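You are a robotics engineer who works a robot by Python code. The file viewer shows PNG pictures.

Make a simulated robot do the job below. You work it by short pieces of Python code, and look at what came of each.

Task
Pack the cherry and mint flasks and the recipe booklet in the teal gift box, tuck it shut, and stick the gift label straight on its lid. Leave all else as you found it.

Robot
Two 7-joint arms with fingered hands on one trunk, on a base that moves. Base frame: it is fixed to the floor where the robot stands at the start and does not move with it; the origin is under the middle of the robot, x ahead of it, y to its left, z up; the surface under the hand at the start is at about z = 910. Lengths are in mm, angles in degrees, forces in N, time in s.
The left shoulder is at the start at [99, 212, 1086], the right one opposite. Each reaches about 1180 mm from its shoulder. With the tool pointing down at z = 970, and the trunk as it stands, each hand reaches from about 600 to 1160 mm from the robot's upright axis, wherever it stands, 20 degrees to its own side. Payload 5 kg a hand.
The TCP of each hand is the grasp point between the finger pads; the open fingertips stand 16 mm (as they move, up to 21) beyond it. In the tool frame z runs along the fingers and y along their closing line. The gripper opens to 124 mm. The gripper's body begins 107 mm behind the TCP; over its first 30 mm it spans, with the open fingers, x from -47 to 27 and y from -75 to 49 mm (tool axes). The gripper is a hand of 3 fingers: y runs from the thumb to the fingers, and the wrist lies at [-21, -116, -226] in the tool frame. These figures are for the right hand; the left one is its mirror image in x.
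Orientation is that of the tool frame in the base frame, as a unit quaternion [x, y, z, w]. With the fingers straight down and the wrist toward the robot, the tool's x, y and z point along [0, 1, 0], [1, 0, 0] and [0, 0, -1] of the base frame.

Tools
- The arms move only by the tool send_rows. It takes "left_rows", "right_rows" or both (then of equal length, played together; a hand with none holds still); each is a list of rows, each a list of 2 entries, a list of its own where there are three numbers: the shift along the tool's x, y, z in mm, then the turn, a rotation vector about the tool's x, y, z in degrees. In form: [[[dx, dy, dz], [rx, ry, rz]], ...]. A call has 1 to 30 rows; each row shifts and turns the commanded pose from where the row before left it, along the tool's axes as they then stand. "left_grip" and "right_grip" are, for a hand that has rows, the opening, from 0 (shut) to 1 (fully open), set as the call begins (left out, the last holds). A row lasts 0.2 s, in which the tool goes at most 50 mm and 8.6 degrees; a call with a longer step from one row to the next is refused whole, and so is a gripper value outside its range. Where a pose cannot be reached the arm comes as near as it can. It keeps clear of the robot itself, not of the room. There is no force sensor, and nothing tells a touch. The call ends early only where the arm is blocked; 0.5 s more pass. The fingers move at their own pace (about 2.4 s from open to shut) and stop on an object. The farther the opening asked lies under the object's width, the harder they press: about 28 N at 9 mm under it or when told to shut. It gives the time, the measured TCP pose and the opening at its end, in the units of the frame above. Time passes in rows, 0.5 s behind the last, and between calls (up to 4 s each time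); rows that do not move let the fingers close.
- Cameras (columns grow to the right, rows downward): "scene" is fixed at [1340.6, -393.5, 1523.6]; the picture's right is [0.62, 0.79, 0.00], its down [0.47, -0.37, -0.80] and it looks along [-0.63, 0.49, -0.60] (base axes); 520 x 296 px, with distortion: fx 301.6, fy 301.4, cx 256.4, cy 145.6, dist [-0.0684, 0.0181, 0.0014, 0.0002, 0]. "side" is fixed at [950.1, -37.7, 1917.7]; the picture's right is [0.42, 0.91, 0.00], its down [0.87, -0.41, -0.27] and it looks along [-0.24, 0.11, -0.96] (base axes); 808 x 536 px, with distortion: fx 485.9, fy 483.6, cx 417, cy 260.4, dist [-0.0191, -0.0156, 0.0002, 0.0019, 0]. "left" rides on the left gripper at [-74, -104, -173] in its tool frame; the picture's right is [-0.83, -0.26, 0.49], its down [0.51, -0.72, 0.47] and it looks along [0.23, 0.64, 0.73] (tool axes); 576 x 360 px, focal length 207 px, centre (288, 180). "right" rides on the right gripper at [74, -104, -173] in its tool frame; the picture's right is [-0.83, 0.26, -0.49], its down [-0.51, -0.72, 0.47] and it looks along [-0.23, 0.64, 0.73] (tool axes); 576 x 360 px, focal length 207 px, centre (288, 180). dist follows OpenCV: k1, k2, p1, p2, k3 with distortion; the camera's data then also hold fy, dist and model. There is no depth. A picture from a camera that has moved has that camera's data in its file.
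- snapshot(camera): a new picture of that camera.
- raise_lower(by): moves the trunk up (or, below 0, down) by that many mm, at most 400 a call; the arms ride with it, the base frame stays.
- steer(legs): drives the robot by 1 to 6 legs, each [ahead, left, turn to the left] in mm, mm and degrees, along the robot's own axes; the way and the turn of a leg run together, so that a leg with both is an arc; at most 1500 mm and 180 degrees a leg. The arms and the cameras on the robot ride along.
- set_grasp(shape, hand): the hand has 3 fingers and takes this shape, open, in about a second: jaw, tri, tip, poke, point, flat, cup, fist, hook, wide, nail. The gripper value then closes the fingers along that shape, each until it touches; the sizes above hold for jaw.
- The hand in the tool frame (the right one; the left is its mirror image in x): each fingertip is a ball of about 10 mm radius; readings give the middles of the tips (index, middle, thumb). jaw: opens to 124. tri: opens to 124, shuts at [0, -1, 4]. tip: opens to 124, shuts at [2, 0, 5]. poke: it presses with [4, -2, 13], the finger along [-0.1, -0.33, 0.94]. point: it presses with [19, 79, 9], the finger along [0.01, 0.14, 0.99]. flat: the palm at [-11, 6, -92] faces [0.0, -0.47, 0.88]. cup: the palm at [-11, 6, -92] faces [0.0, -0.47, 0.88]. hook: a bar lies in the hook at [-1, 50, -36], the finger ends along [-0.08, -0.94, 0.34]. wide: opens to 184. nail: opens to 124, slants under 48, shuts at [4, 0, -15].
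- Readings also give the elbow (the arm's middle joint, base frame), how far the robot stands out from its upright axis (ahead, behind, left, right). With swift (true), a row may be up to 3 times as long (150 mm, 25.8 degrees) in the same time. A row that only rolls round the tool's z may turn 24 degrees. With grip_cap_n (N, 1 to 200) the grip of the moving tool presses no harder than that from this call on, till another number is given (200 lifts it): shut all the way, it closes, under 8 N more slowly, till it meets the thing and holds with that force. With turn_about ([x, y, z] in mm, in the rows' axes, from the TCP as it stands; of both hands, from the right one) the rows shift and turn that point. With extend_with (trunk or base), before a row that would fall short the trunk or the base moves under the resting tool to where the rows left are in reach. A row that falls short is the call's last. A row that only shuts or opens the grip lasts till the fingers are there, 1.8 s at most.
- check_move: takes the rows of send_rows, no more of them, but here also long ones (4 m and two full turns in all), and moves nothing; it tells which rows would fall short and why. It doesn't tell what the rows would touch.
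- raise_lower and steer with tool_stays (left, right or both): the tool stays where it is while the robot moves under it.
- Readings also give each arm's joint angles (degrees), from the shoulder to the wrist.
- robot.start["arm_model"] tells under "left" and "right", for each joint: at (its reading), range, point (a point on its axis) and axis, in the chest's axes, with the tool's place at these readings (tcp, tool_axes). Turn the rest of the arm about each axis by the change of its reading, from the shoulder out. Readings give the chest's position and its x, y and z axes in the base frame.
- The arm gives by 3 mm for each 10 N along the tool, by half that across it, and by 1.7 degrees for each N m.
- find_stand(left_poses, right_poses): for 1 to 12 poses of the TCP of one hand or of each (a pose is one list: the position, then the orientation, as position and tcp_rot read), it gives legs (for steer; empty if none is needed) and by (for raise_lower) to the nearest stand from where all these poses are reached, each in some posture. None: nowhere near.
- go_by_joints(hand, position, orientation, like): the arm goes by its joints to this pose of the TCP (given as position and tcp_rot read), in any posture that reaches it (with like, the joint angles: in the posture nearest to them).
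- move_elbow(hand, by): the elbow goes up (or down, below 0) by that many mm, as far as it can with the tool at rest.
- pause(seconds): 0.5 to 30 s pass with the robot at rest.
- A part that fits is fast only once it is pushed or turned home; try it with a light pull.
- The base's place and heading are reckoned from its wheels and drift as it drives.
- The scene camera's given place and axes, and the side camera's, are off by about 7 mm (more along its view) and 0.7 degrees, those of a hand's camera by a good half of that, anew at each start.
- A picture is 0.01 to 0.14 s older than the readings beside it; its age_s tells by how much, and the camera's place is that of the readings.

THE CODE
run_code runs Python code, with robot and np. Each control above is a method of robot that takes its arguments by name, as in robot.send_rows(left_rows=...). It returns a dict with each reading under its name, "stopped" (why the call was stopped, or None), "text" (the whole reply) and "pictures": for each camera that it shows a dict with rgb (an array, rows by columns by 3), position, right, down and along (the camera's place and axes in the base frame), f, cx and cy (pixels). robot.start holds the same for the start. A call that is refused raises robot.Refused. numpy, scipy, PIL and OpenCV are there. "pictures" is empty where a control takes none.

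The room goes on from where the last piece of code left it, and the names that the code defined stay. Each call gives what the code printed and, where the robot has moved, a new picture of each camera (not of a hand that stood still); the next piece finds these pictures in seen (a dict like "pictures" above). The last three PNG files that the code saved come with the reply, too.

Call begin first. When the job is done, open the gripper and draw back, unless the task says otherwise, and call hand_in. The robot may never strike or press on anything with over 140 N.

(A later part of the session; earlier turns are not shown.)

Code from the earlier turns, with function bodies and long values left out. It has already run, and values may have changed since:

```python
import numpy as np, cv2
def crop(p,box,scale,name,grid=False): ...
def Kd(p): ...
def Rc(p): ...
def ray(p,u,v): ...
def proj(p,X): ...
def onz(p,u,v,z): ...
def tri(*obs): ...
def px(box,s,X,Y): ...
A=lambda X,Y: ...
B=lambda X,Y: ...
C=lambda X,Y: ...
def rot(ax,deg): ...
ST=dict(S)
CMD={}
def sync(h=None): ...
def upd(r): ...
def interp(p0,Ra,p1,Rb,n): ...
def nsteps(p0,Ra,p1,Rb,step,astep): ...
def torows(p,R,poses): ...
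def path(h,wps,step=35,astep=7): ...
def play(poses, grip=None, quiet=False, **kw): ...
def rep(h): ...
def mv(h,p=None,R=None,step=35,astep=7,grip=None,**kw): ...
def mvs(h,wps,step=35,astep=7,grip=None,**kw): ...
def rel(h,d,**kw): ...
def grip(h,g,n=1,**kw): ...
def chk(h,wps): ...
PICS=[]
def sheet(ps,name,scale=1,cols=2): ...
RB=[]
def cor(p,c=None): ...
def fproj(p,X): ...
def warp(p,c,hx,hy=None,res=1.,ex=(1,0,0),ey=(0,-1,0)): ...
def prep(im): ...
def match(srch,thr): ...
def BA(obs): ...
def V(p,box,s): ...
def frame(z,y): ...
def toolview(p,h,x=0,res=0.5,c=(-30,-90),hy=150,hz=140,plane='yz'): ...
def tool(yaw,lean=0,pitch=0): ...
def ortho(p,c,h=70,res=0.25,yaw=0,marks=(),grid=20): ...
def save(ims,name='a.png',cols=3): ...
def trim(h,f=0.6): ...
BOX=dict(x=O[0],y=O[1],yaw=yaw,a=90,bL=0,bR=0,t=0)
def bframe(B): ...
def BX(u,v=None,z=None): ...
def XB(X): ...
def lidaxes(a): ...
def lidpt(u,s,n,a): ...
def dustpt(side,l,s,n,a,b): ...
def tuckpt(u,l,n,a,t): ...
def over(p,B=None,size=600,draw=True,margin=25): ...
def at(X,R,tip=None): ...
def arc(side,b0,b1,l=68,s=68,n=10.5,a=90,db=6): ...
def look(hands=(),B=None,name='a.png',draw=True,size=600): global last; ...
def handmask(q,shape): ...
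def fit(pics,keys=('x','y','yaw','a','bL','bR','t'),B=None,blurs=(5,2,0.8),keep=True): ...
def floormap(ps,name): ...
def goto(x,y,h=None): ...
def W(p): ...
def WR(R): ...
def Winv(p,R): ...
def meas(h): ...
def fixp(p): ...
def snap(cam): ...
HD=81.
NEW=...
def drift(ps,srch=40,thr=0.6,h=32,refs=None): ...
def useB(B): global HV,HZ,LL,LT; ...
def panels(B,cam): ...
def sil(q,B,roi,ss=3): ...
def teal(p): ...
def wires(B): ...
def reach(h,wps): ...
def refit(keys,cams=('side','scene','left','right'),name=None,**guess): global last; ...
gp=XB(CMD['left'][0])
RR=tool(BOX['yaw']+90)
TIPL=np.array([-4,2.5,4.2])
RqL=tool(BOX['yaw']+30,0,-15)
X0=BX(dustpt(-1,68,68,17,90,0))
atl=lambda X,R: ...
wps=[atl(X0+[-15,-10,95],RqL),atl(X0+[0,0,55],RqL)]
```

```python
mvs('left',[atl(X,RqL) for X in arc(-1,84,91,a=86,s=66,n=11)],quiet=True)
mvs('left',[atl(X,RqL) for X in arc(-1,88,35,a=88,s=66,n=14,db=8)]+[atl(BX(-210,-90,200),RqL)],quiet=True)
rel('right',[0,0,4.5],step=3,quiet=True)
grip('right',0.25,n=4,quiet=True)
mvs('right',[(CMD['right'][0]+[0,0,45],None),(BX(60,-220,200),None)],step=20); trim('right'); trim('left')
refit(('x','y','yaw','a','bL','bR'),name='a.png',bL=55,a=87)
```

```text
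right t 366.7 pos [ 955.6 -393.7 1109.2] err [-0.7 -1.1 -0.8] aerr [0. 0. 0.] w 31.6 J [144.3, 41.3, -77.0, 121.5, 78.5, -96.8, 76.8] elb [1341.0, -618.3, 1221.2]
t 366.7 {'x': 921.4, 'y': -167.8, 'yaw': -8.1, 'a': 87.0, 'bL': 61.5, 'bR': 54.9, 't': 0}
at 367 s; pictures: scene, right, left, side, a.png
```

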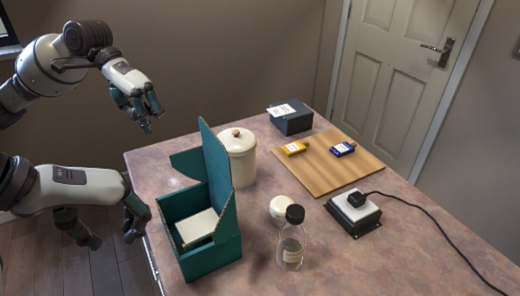

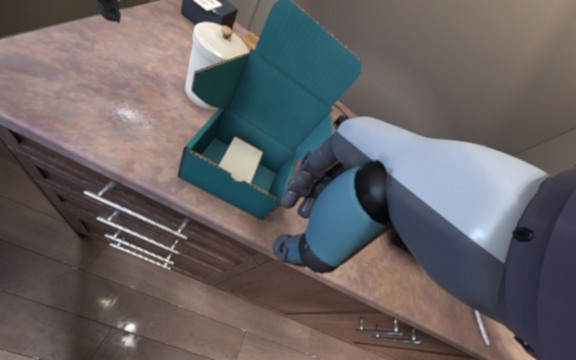

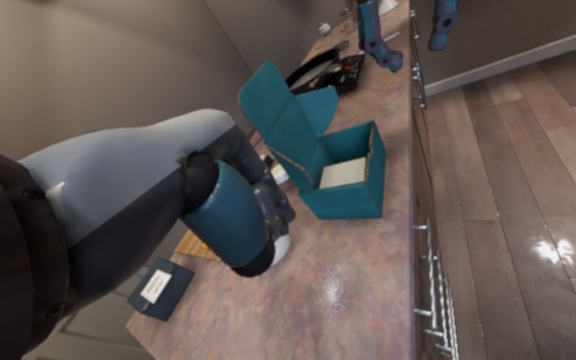

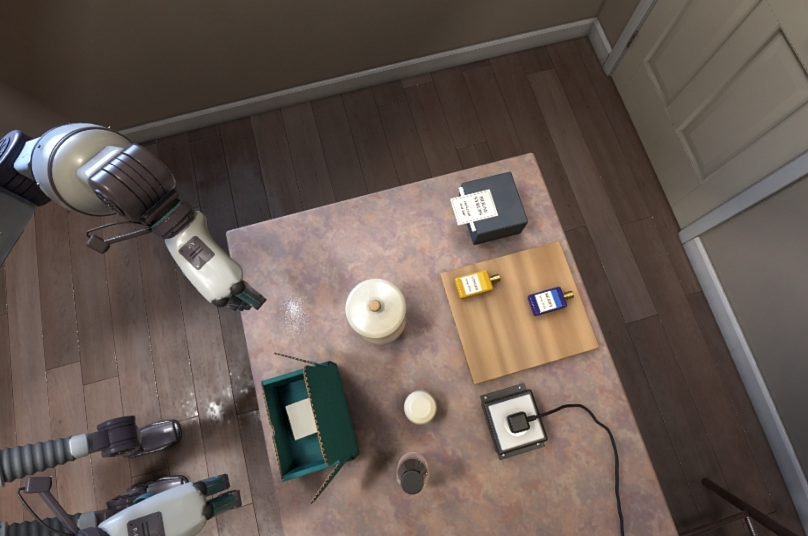

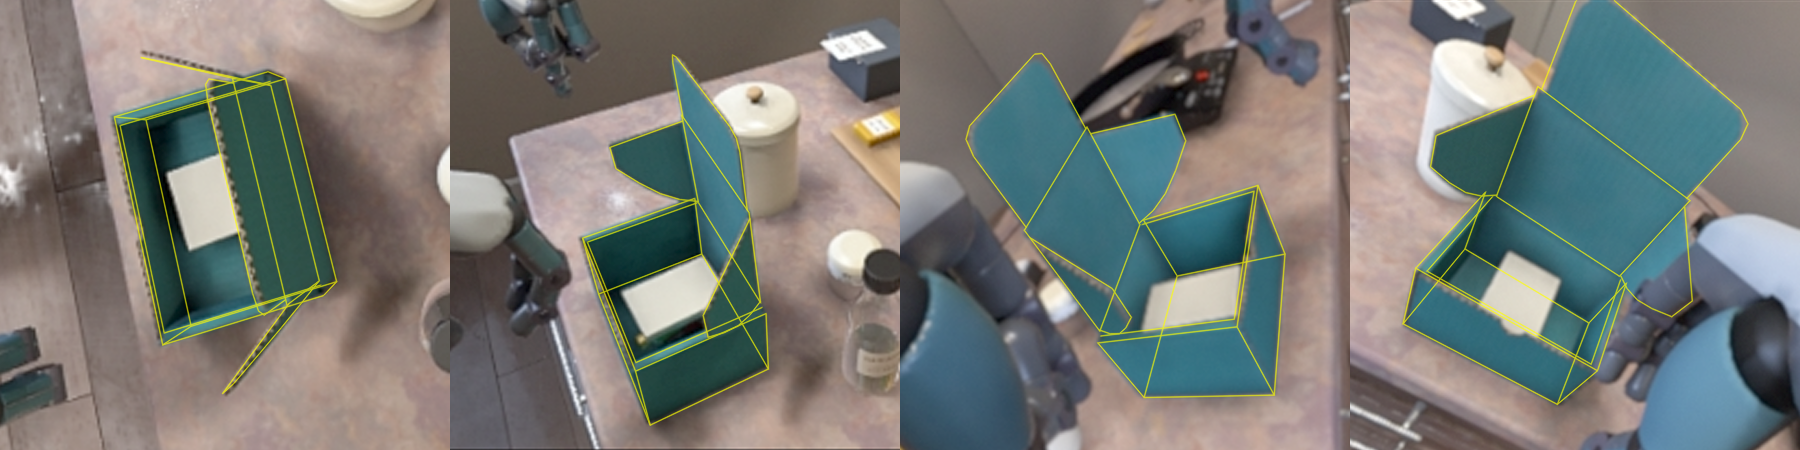

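```python
def Rbox(): return bframe(BOX)[1]
def tuckpose(a,t,u=0,l=66,lag=0):
    e,m=lidaxes(a-t+lag); return BX(tuckpt(u,l,1.5,a,t)),frame(Rbox()@-e,Rbox()@m)
plan=[(87-7*min(1,t/40),t) for t in range(0,101,5)]
p0,R_=tuckpose(87,0,u=-3)
wps=[(BX(10,-150,330),R_),(p0+[0,0,50],R_)]
if reach('right',wps+[tuckpose(a,t,u=-3) for a,t in plan[::2]]):
    mv('left',BX(-260,-130,150),tool(HD-50,0,-15))
    mvs('right',wps,grip=0.28); trim('right')
    mv('right',p0,R_,step=10)
    grip('right',0.0,n=6,grip_cap_n=10); print(ST['right_fingertips'])
    refit(('x','y','yaw','a','t'),name='a.png')
```

```text
left t 367.7 pos [ 646.3 -260.3 1059.9] err [ 0.7 -0.4 -0.1] aerr [ 0.2 -0.4 -0.2] w 0.0 J [112.4, 68.7, -53.3, 109.8, 101.7, -62.4, -9.5] elb [182.9, -624.7, 1065.6]
right t 370.2 pos [ 917.1 -174.6 1244.1] err [-0.1  1.1 -1.2] aerr [-0.6 -0.   0.1] w 34.9 J [149.4, 20.7, -78.3, 77.5, 74.7, -91.6, 53.6] elb [1199.5, -540.5, 1278.8]
right t 371.7 pos [ 916.3 -176.  1196.7] err [-0.9 -0.3  1.4] aerr [-0.4 -0.   0.1] w 34.9 J [146.9, 22.8, -79.7, 82.9, 72.9, -89.6, 57.1] elb [1213.7, -537.6, 1256.9]
right t 374.2 pos [ 916.3 -176.  1196.7] err [-0.9 -0.3  1.4] aerr [-0.4 -0.   0.1] w 0.0 J [146.9, 22.8, -79.7, 82.9, 72.9, -89.7, 57.1] elb [1213.7, -537.6, 1256.9]
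[[8.8, 5.3, 4.4], [-16.0, 5.9, 4.3], [0.3, -12.7, 2.9]]
t 374.2 {'x': 922.4, 'y': -167.2, 'yaw': -8.3, 'a': 86.1, 'bL': 61.5, 'bR': 54.9, 't': 2.0}
at 374 s; pictures: scene, right, left, side, a.png
```

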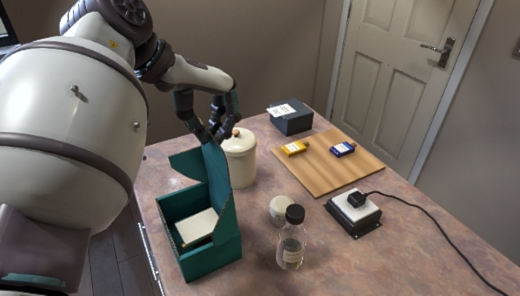

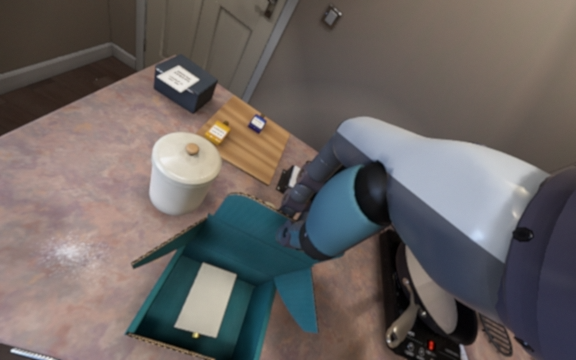

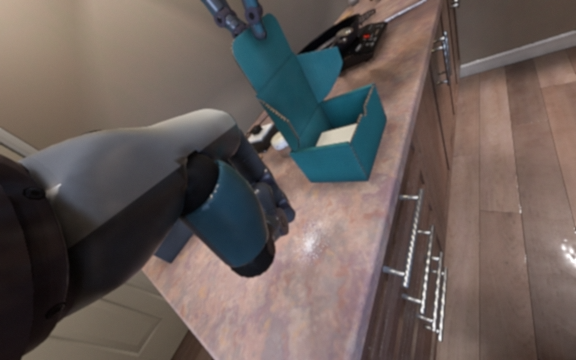

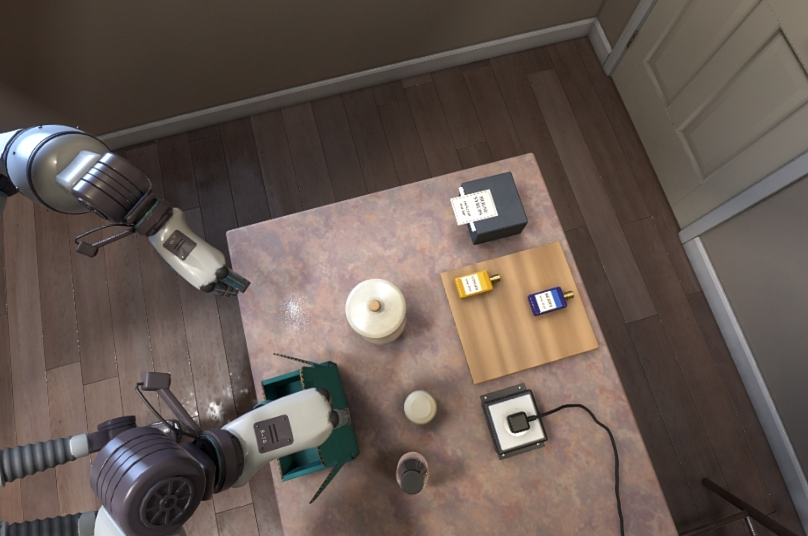

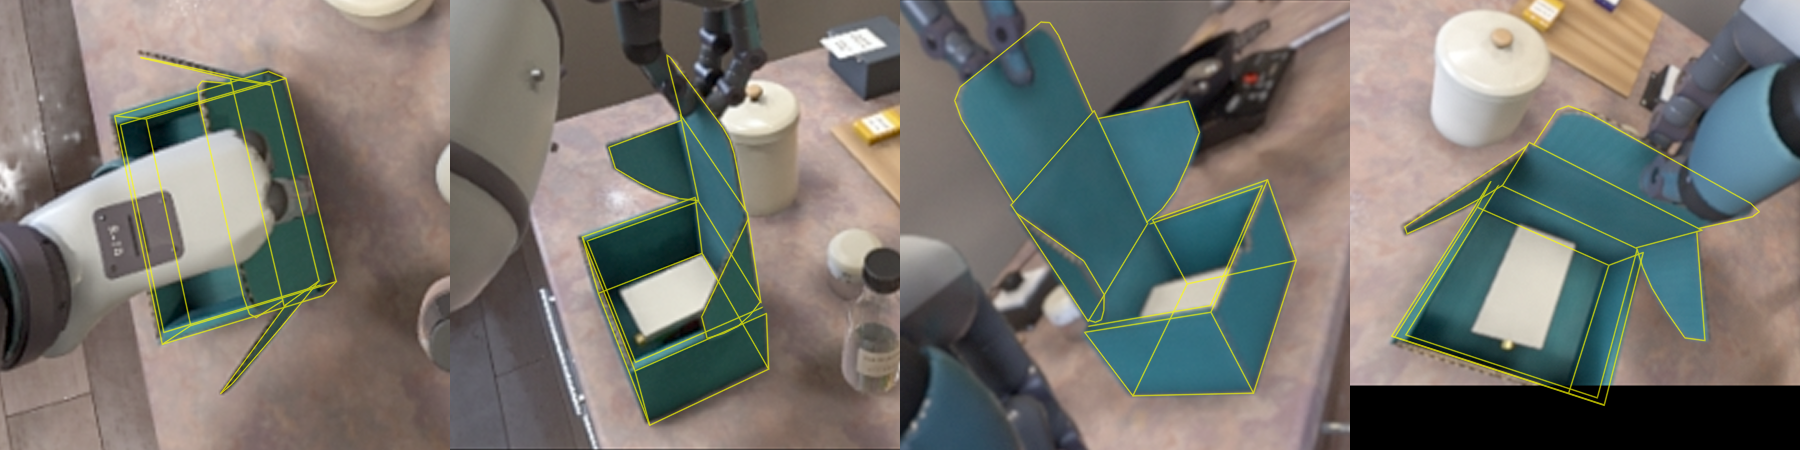

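```python
BOX.update(x=921.5,y=-167.8,yaw=-8.1)
TP={t:tuckpose(87-6*min(1,max(0,t-10)/40),t,u=-3) for t in range(0,106,5)}
mvs('right',[TP[t] for t in range(5,36,5)],astep=4,step=10); print(ST['right_fingertips'])
refit(('x','y','yaw','a','t'),name='a.png',t=35,a=83)
if abs(BOX['t']-35)<12 and abs(BOX['y']+168)<12:
    mvs('right',[TP[t] for t in range(40,71,5)],astep=4,step=10); print(ST['right_fingertips'])
    refit(('x','y','yaw','a','t'),name='b.png',t=70,a=81)
```

```text
right t 377.4 pos [ 910.4 -226.5 1184. ] err [-0.  -2.4  5.1] aerr [ 0.4 -0.  -0.2] w 0.0 J [144.5, 33.4, -86.1, 117.1, 31.8, -84.8, 83.6] elb [1291.0, -569.5, 1220.5]
[[8.7, 5.8, 5.1], [-15.7, 7.3, 4.8], [-0.2, -12.1, 3.2]]
t 377.4 {'x': 920.4, 'y': -167.8, 'yaw': -7.8, 'a': 76.1, 'bL': 61.5, 'bR': 54.9, 't': 18.3}
at 377 s; pictures: scene, right, side, a.png
```

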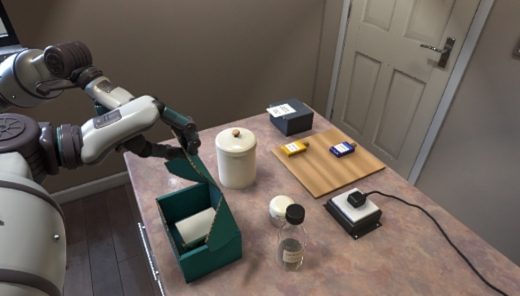

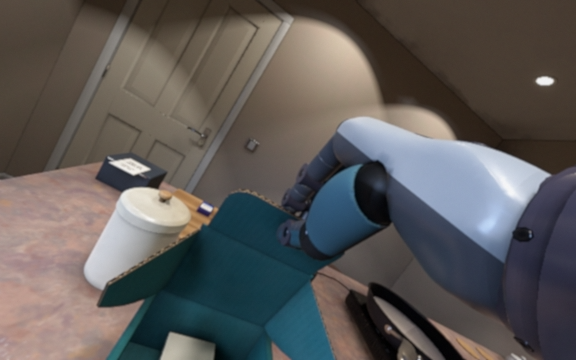

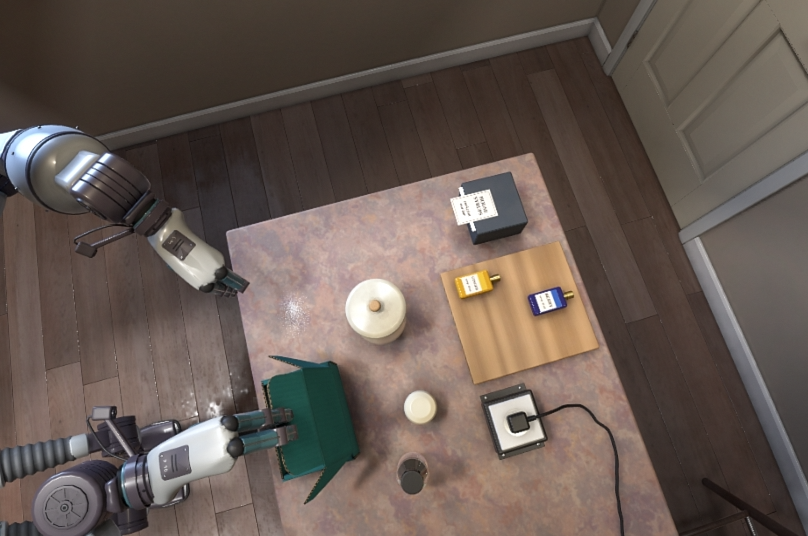

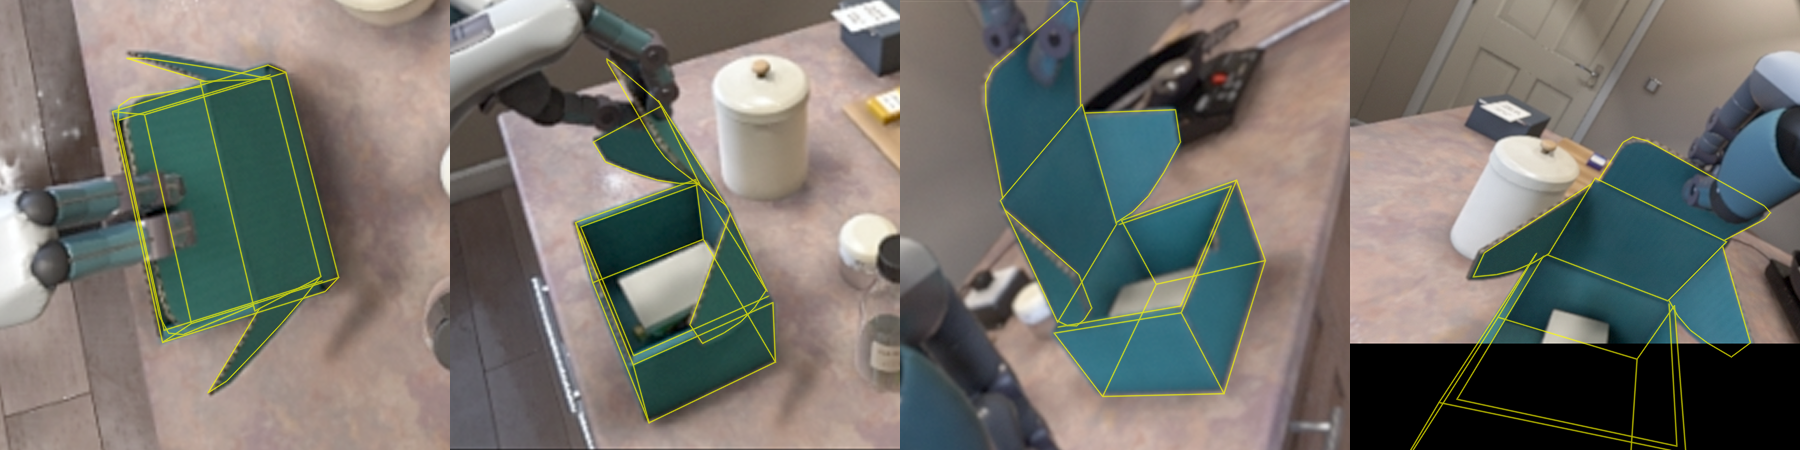

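```python
mvs('right',[TP[t] for t in range(40,61,5)],astep=4,step=10); print(ST['right_fingertips'])
refit(('x','y','yaw','a','t'),name='a.png',t=52,a=78)
if BOX['t']>40 and abs(BOX['y']+168)<12:
    mvs('right',[TP[t] for t in range(65,86,5)],astep=4,step=10); print(ST['right_fingertips'])
    refit(('x','y','yaw','a','t'),name='b.png',t=82,a=80)
```

```text
right t 380.0 pos [ 908.  -248.1 1154.4] err [ 0.8 -1.2  1.4] aerr [ 0.  0. -0.] w 0.0 J [139.2, 34.4, -97.9, 127.1, -7.5, -91.9, 96.5] elb [1301.1, -566.9, 1172.5]
[[8.7, 5.8, 5.1], [-16.0, 5.7, 5.3], [-0.7, -12.9, 2.5]]
t 380.0 {'x': 920.3, 'y': -168.1, 'yaw': -7.5, 'a': 78.9, 'bL': 61.5, 'bR': 54.9, 't': 58.4}
right t 382.5 pos [ 907.2 -253.6 1125.6] err [ 0.7 -1.8  0.7] aerr [-0.   0.1  0. ] w 0.0 J [131.6, 31.6, -109.6, 121.6, -44.7, -99.6, 103.9] elb [1283.3, -547.8, 1124.0]
[[8.7, 5.8, 5.1], [-16.0, 5.7, 5.3], [-0.7, -12.9, 2.5]]
t 382.5 {'x': 918.9, 'y': -167.5, 'yaw': -7.1, 'a': 79.4, 'bL': 61.5, 'bR': 54.9, 't': 86.7}
at 382 s; pictures: scene, right, side, a.png, b.png
```

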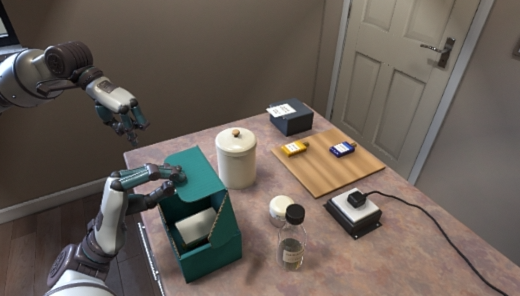

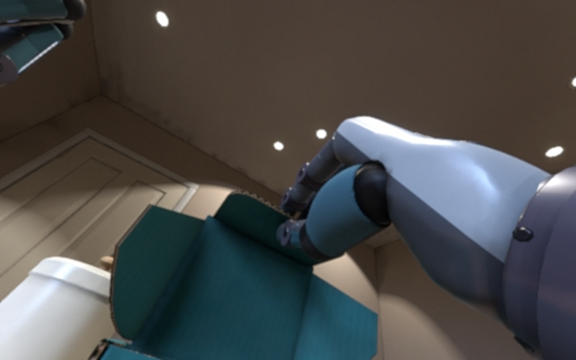

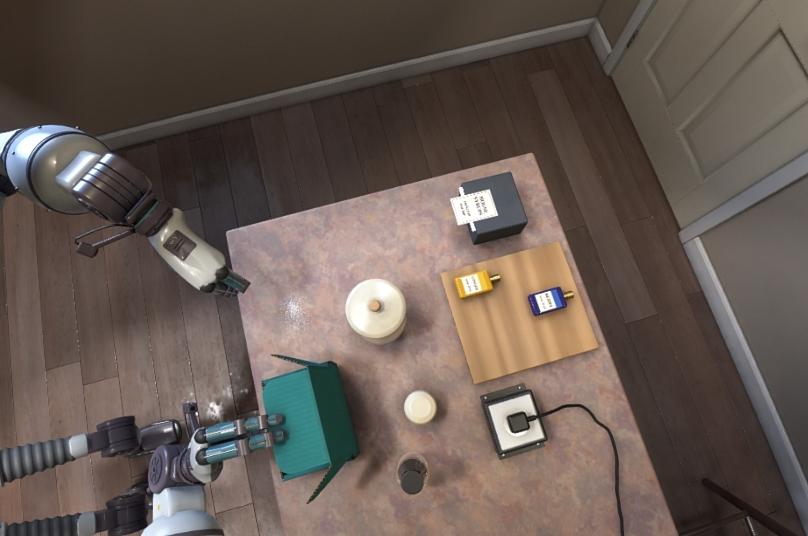

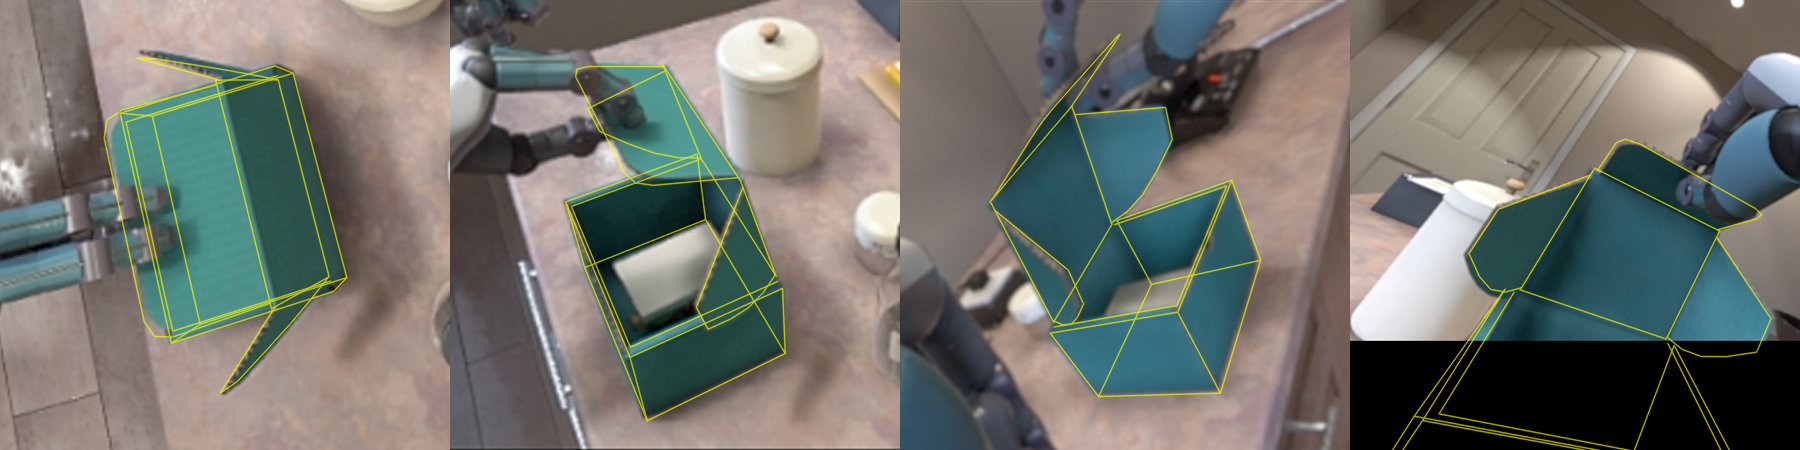

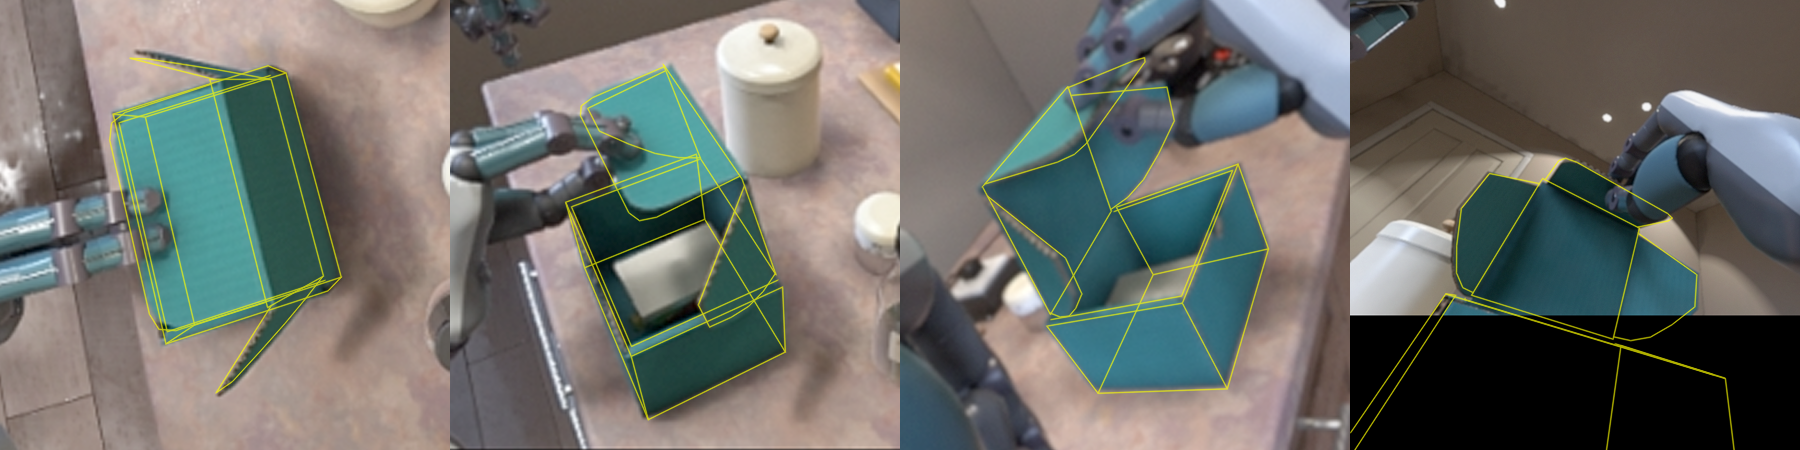

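```python
BOX.update(x=921.5,y=-167.8,yaw=-8.1)
mvs('right',[tuckpose(81,t,u=-3,lag=(t-85)*0.6) for t in (90,95,101)],astep=4,step=8)
refit(('x','y','yaw','a','t'),name='a.png',t=101,a=80)
BOX.update(x=921.5,y=-167.8,yaw=-8.1)
mvs('right',[tuckpose(81+(101-t)*0.1,t,u=-3,lag=max(0,t-85)*0.6) for t in (95,90,85,80,75,70,66)],astep=5,step=10)
grip('right',0.35,n=4,quiet=True)
p_,R_=CMD['right']; mvs('right',[(p_-R_[:,2]*60,R_)],step=15)
refit(('x','y','yaw','a','t','bL','bR'),name='b.png',t=65,a=85)
```

```text
right t 383.5 pos [ 907.8 -249.3 1106.2] err [ 0.8 -0.9 -0.6] aerr [-0.3 -0.2  0.1] w 0.0 J [127.5, 31.3, -109.0, 118.1, -54.7, -99.4, 104.1] elb [1281.2, -540.6, 1083.2]
t 383.5 {'x': 921.4, 'y': -167.3, 'yaw': -6.4, 'a': 78.0, 'bL': 61.5, 'bR': 54.9, 't': 102.2}
right t 386.0 pos [ 908.4 -241.1 1151.7] err [ 0.3 -0.5  0.4] aerr [-0.1 -0.2 -0.2] w 0.0 J [134.5, 34.4, -95.2, 126.0, -13.2, -91.0, 94.0] elb [1298.9, -558.1, 1145.5]
right t 390.5 pos [ 899.3 -298.2 1170.7] err [-0.8 -1.3  0.4] aerr [-0.1  0.  -0.2] w 44.7 J [137.3, 34.6, -93.8, 133.2, -9.6, -97.4, 92.2] elb [1300.4, -562.1, 1159.7]
t 390.5 {'x': 921.8, 'y': -168.3, 'yaw': -8.3, 'a': 86.1, 'bL': 60.0, 'bR': 53.6, 't': 66.7}
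at 391 s; pictures: scene, right, side, a.png, b.png
```

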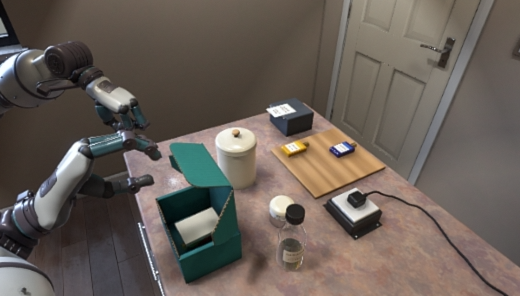

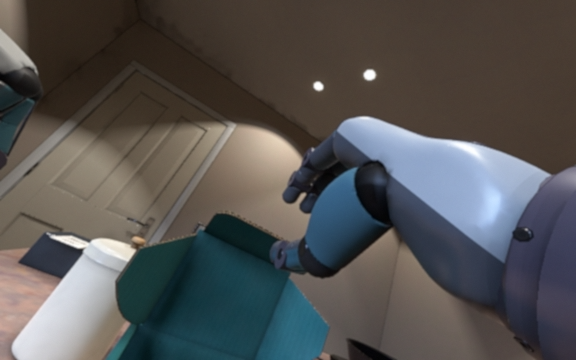

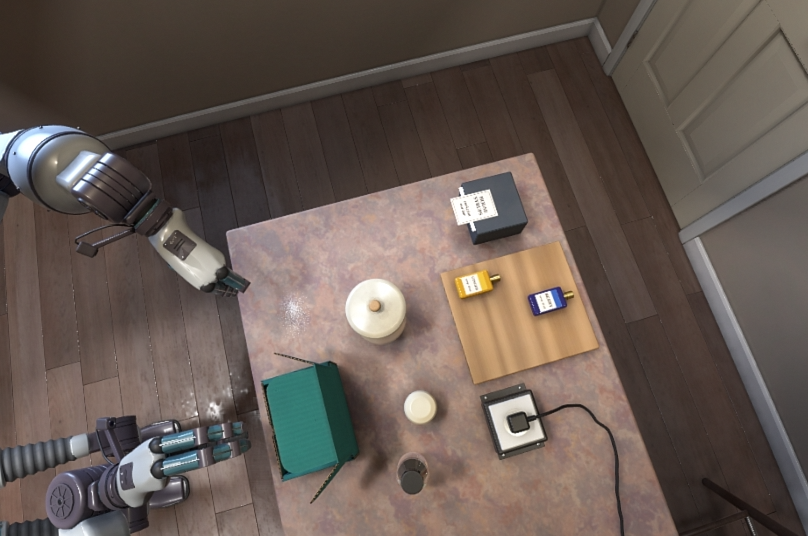

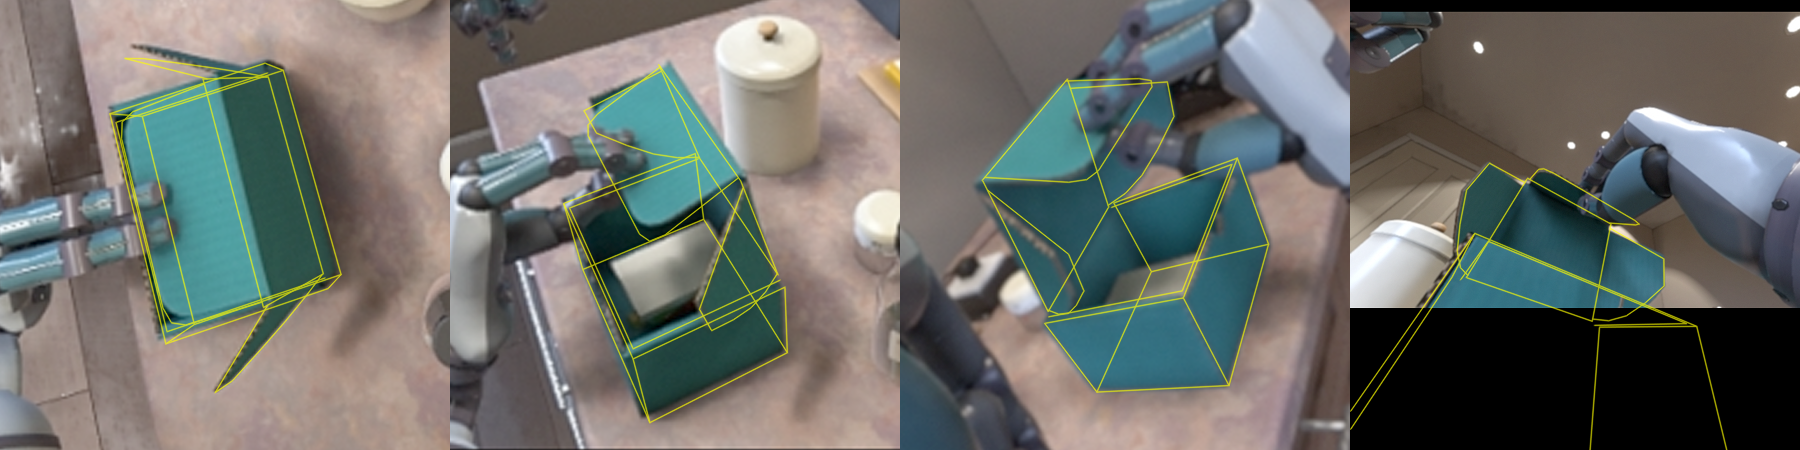

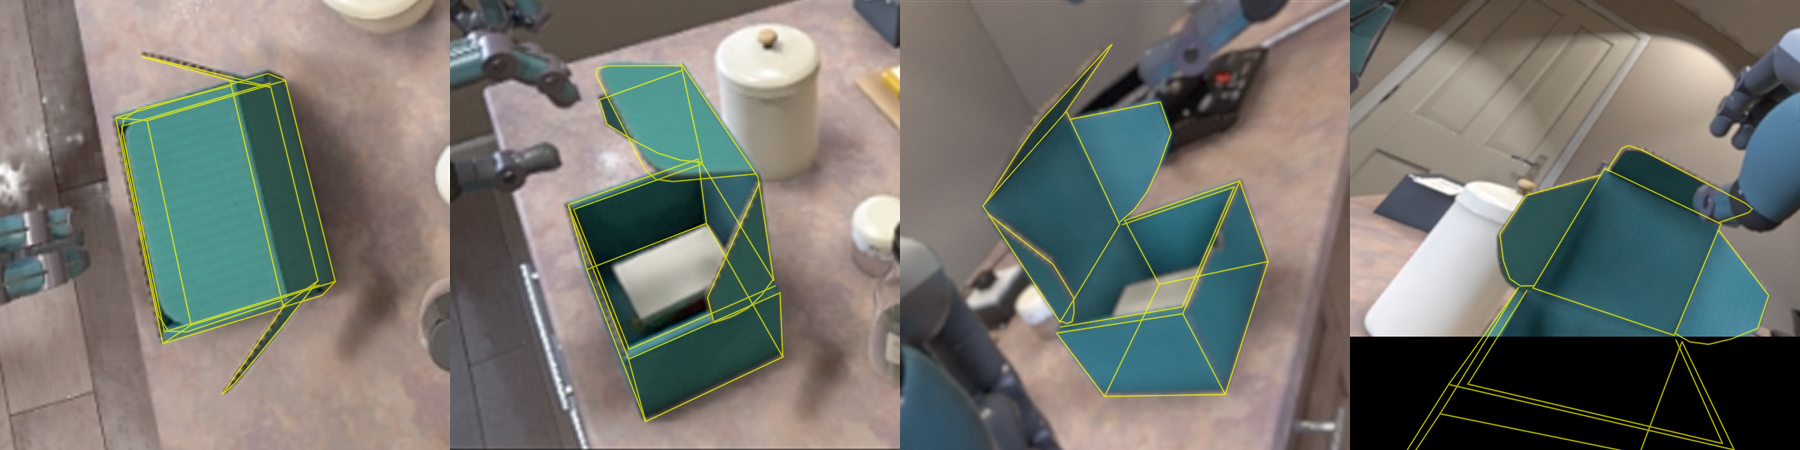

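```python
mvs('right',[(BX(40,-230,290),tool(HD+10,0,-40)),(BX(190,-200,270),tool(HD+50,0,-35))])
upd(robot.set_grasp(shape='poke',hand='right'))
p=snap('right'); crop(p,(0,0,576,360),2,'a.png',20)
crop(NEW[5],(230,130,400,250),5,'b.png',20)
pb=[q for q in PICS if q['cam']=='right' and abs(q['position'][0]-1250)<200 and q['position'][2]>1200][-6:]
for q in pb: print(q['position'])
crop(RB[2],(230,20,350,110),7,'c.png',20)
```

```text
right t 393.8 pos [1082.2 -393.1 1178.6] err [ 1.3  0.6 -1.4] aerr [-0.3 -0.1 -0.1] w 44.7 J [135.0, 73.8, -70.4, 121.3, 106.3, -40.6, 1.3] elb [1473.5, -833.2, 1120.1]
[1154.5 -345.7 1216.2]
[1095.4 -374.7 1210.6]
[1058.2 -377.1 1208.8]
[1156.7 -406.6 1254.6]
[1184.5 -447.5 1303.8]
[1147.6 -581.7 1262.6]
at 395 s; pictures: scene, right, side, a.png, b.png, c.png
```

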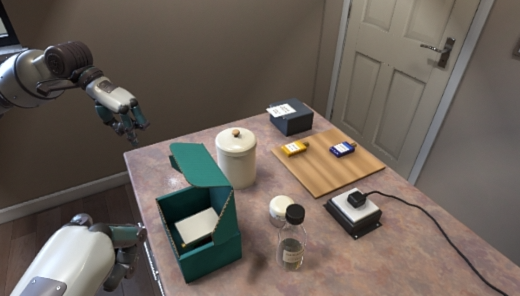

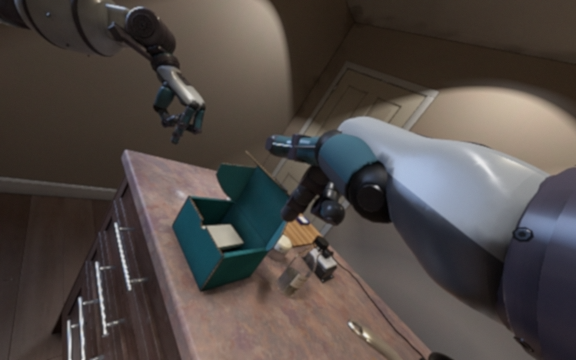

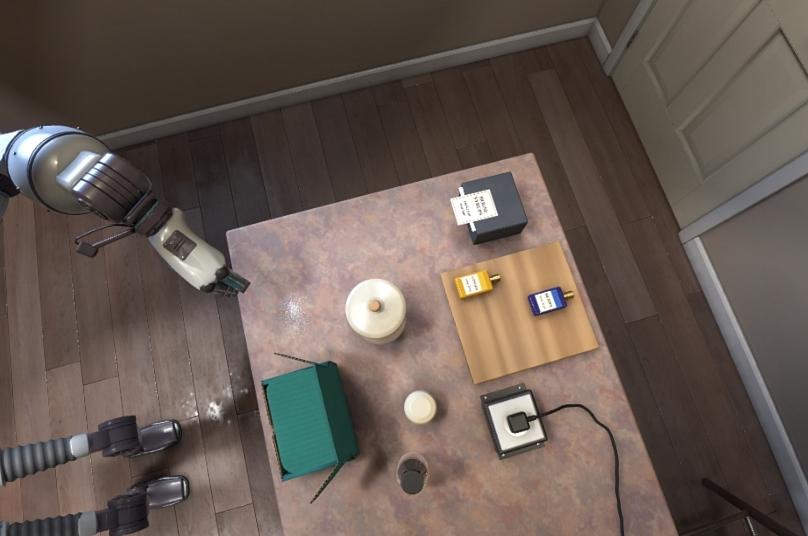

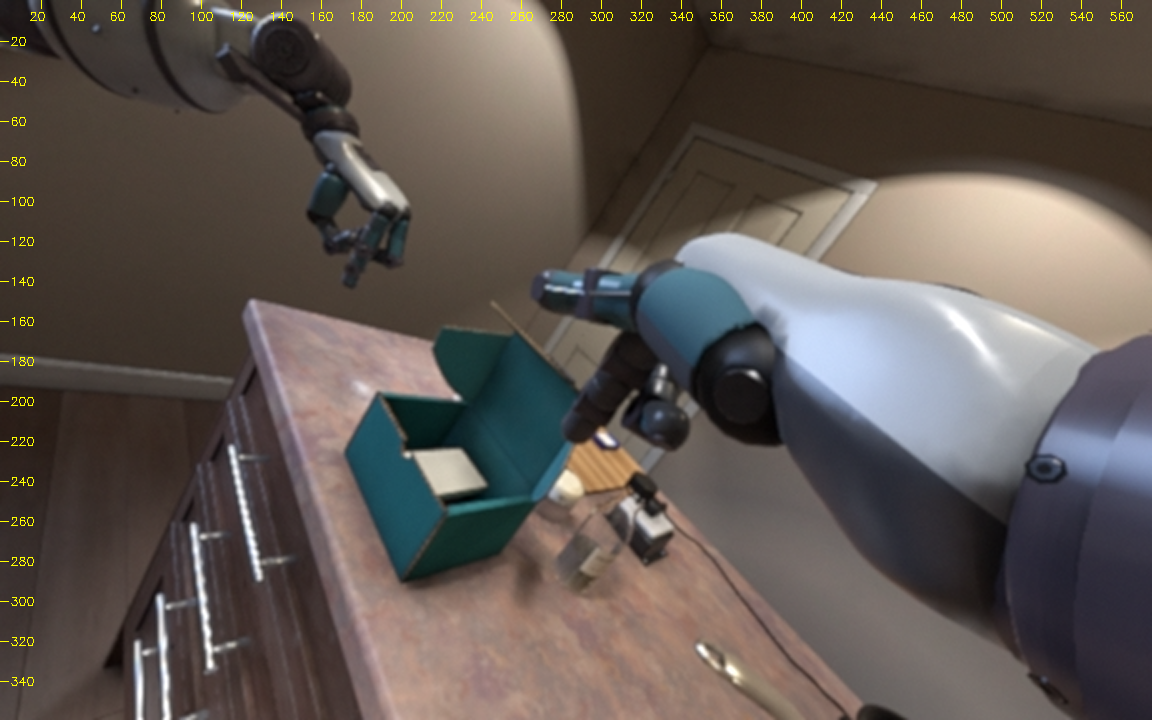

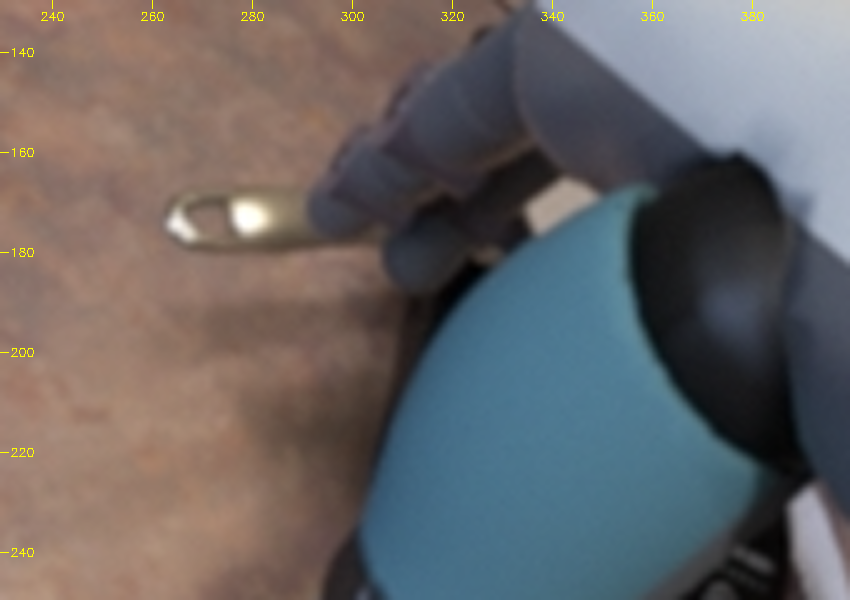

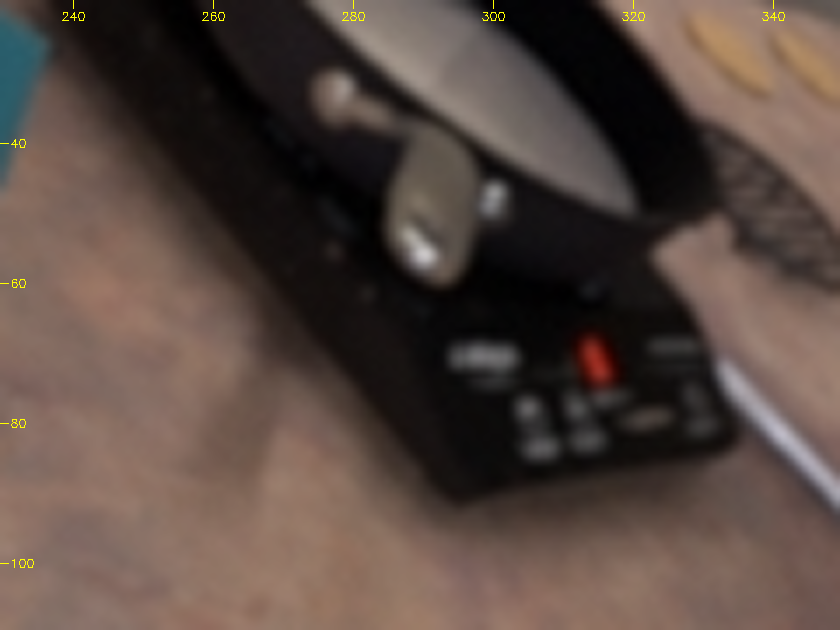

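```python
X,e=tri((cor(p),348,323),(cor(NEW[5]),263,174),(cor(RB[2]),291,59)); print(X,e,XB(X))
upd(robot.pause(seconds=2)); print(ST['right_fingertips'],ST['left_fingertips'])
RCr=tool(BOX['yaw']+155,0,-46); RCl=tool(BOX['yaw']+25,0,-46)
TIP=np.array([4.2,2,4.])
def Cpose(h,a,b,n=10.5,l=42,s=80):
    return at(BX(dustpt(1 if h=='right' else -1,l,s,n,a,b)),RCr if h=='right' else RCl,TIP if h=='right' else TIPL)
for a,b,n in ((86,54,25),(86,96,10.5),(60,96,10.5),(38,96,10.5)):
    p_,R_=Cpose('right',a,b,n); print(XB(p_),'wrist',XB(p_+R_@[-21,-116,-226]),'cam',XB(p_+R_@[74,-104,-173]))
for h in('left','right'): print(reach(h,[Cpose(h,86,54,40),Cpose(h,86,96),Cpose(h,60,96),Cpose(h,38,96)]))
```

```text
[1203.9 -251.2 1065.8] [array([-1.1, -0.2]), array([0.4, 1.3]), array([-0.2, -1.5])] [291.1 -41.3 155.8]
[[2.9, 10.6, 5.5], [-12.8, -4.6, -57.4], [51.9, 44.4, -36.9]] [[-4.3, 0.6, 3.8], [13.1, -4.0, -55.5], [-7.9, -3.6, -50.4]]
[128.1 -22.8 175.8] wrist [ 357.3 -106.5  249.3] cam [ 275.  -173.   221.2]
[ 89.2 -46.3 174.2] wrist [ 318.4 -130.1  247.7] cam [ 236.2 -196.5  219.5]
[ 89.2 -75.1 145.2] wrist [ 318.4 -158.8  218.7] cam [ 236.2 -225.3  190.6]
[ 89.2 -87.4 112.8] wrist [ 318.4 -171.2  186.4] cam [ 236.2 -237.6  158.2]
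True
True
at 397 s; pictures: scene, side
```

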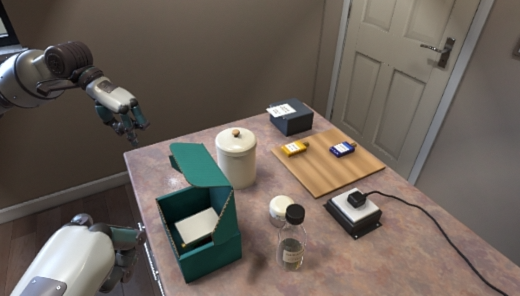

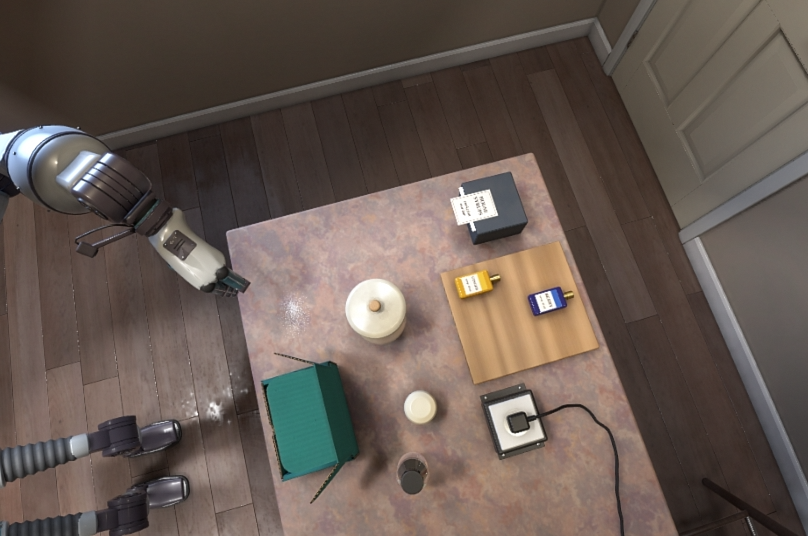

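```python
upd(robot.set_grasp(shape='jaw',hand='right')); upd(robot.pause(seconds=2)); print(ST['right_fingertips'])
upd(robot.set_grasp(shape='poke',hand='right')); upd(robot.pause(seconds=2)); print(ST['right_fingertips'])
if ST['right_fingertips'][2][0]<25:
    def up(pose,d): return (pose[0]+Rbox()@np.array(d,float),pose[1])
    play({'right':path('right',[up(Cpose('right',86,54,25),[30,-20,50])]),'left':path('left',[up(Cpose('left',86,60,25),[-30,-20,50])])})
    trim('left');trim('right')
    play({'right':path('right',[Cpose('right',86,54,20)],step=12),'left':path('left',[Cpose('left',86,60,20)],step=12)})
    trim('left',.4);trim('right',.4)
    refit(('x','y','yaw','a','t','bL','bR'),name='a.png')
```

```text
[[-0.5, 57.4, 6.5], [-15.5, 71.0, 5.2], [31.7, 57.2, -45.1]]
[[5.7, -5.2, 0.9], [-13.3, -4.1, -55.4], [23.0, 5.3, -43.9]]
right t 406.7 pos [1071.4 -234.1 1134.5] err [-0.6 -0.7 -1.3] aerr [-0.3 -0.1  0.2] w 0.1 J [115.4, 55.7, -59.6, 94.5, 134.2, -41.7, -44.7] elb [1422.2, -697.0, 1046.5]
left t 406.7 pos [ 761.1 -192.2 1133.6] err [ 0.7  0.8 -1.7] aerr [-0.2 -0.4  0.1] w 0.0 J [103.3, 54.9, -42.6, 97.8, 121.8, -45.4, -36.0] elb [250.5, -550.8, 995.5]
right t 409.1 pos [1041.  -209.6 1087.5] err [0.2 2.1 1.9] aerr [-0.3 -0.1  0.2] w 0.1 J [112.5, 52.6, -61.3, 94.1, 132.8, -37.9, -47.2] elb [1409.0, -678.2, 1030.3]
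left t 409.1 pos [ 797.  -181.6 1087.2] err [ 0.2 -0.9  2.1] aerr [-0.2 -0.4  0.1] w 0.0 J [100.6, 51.9, -44.6, 97.6, 119.2, -41.9, -37.7] elb [269.4, -540.5, 973.3]
t 409.1 {'x': 921.5, 'y': -168.0, 'yaw': -7.8, 'a': 86.5, 'bL': 59.8, 'bR': 55.5, 't': 67.3}
at 409 s; pictures: scene, right, left, side, a.png
```

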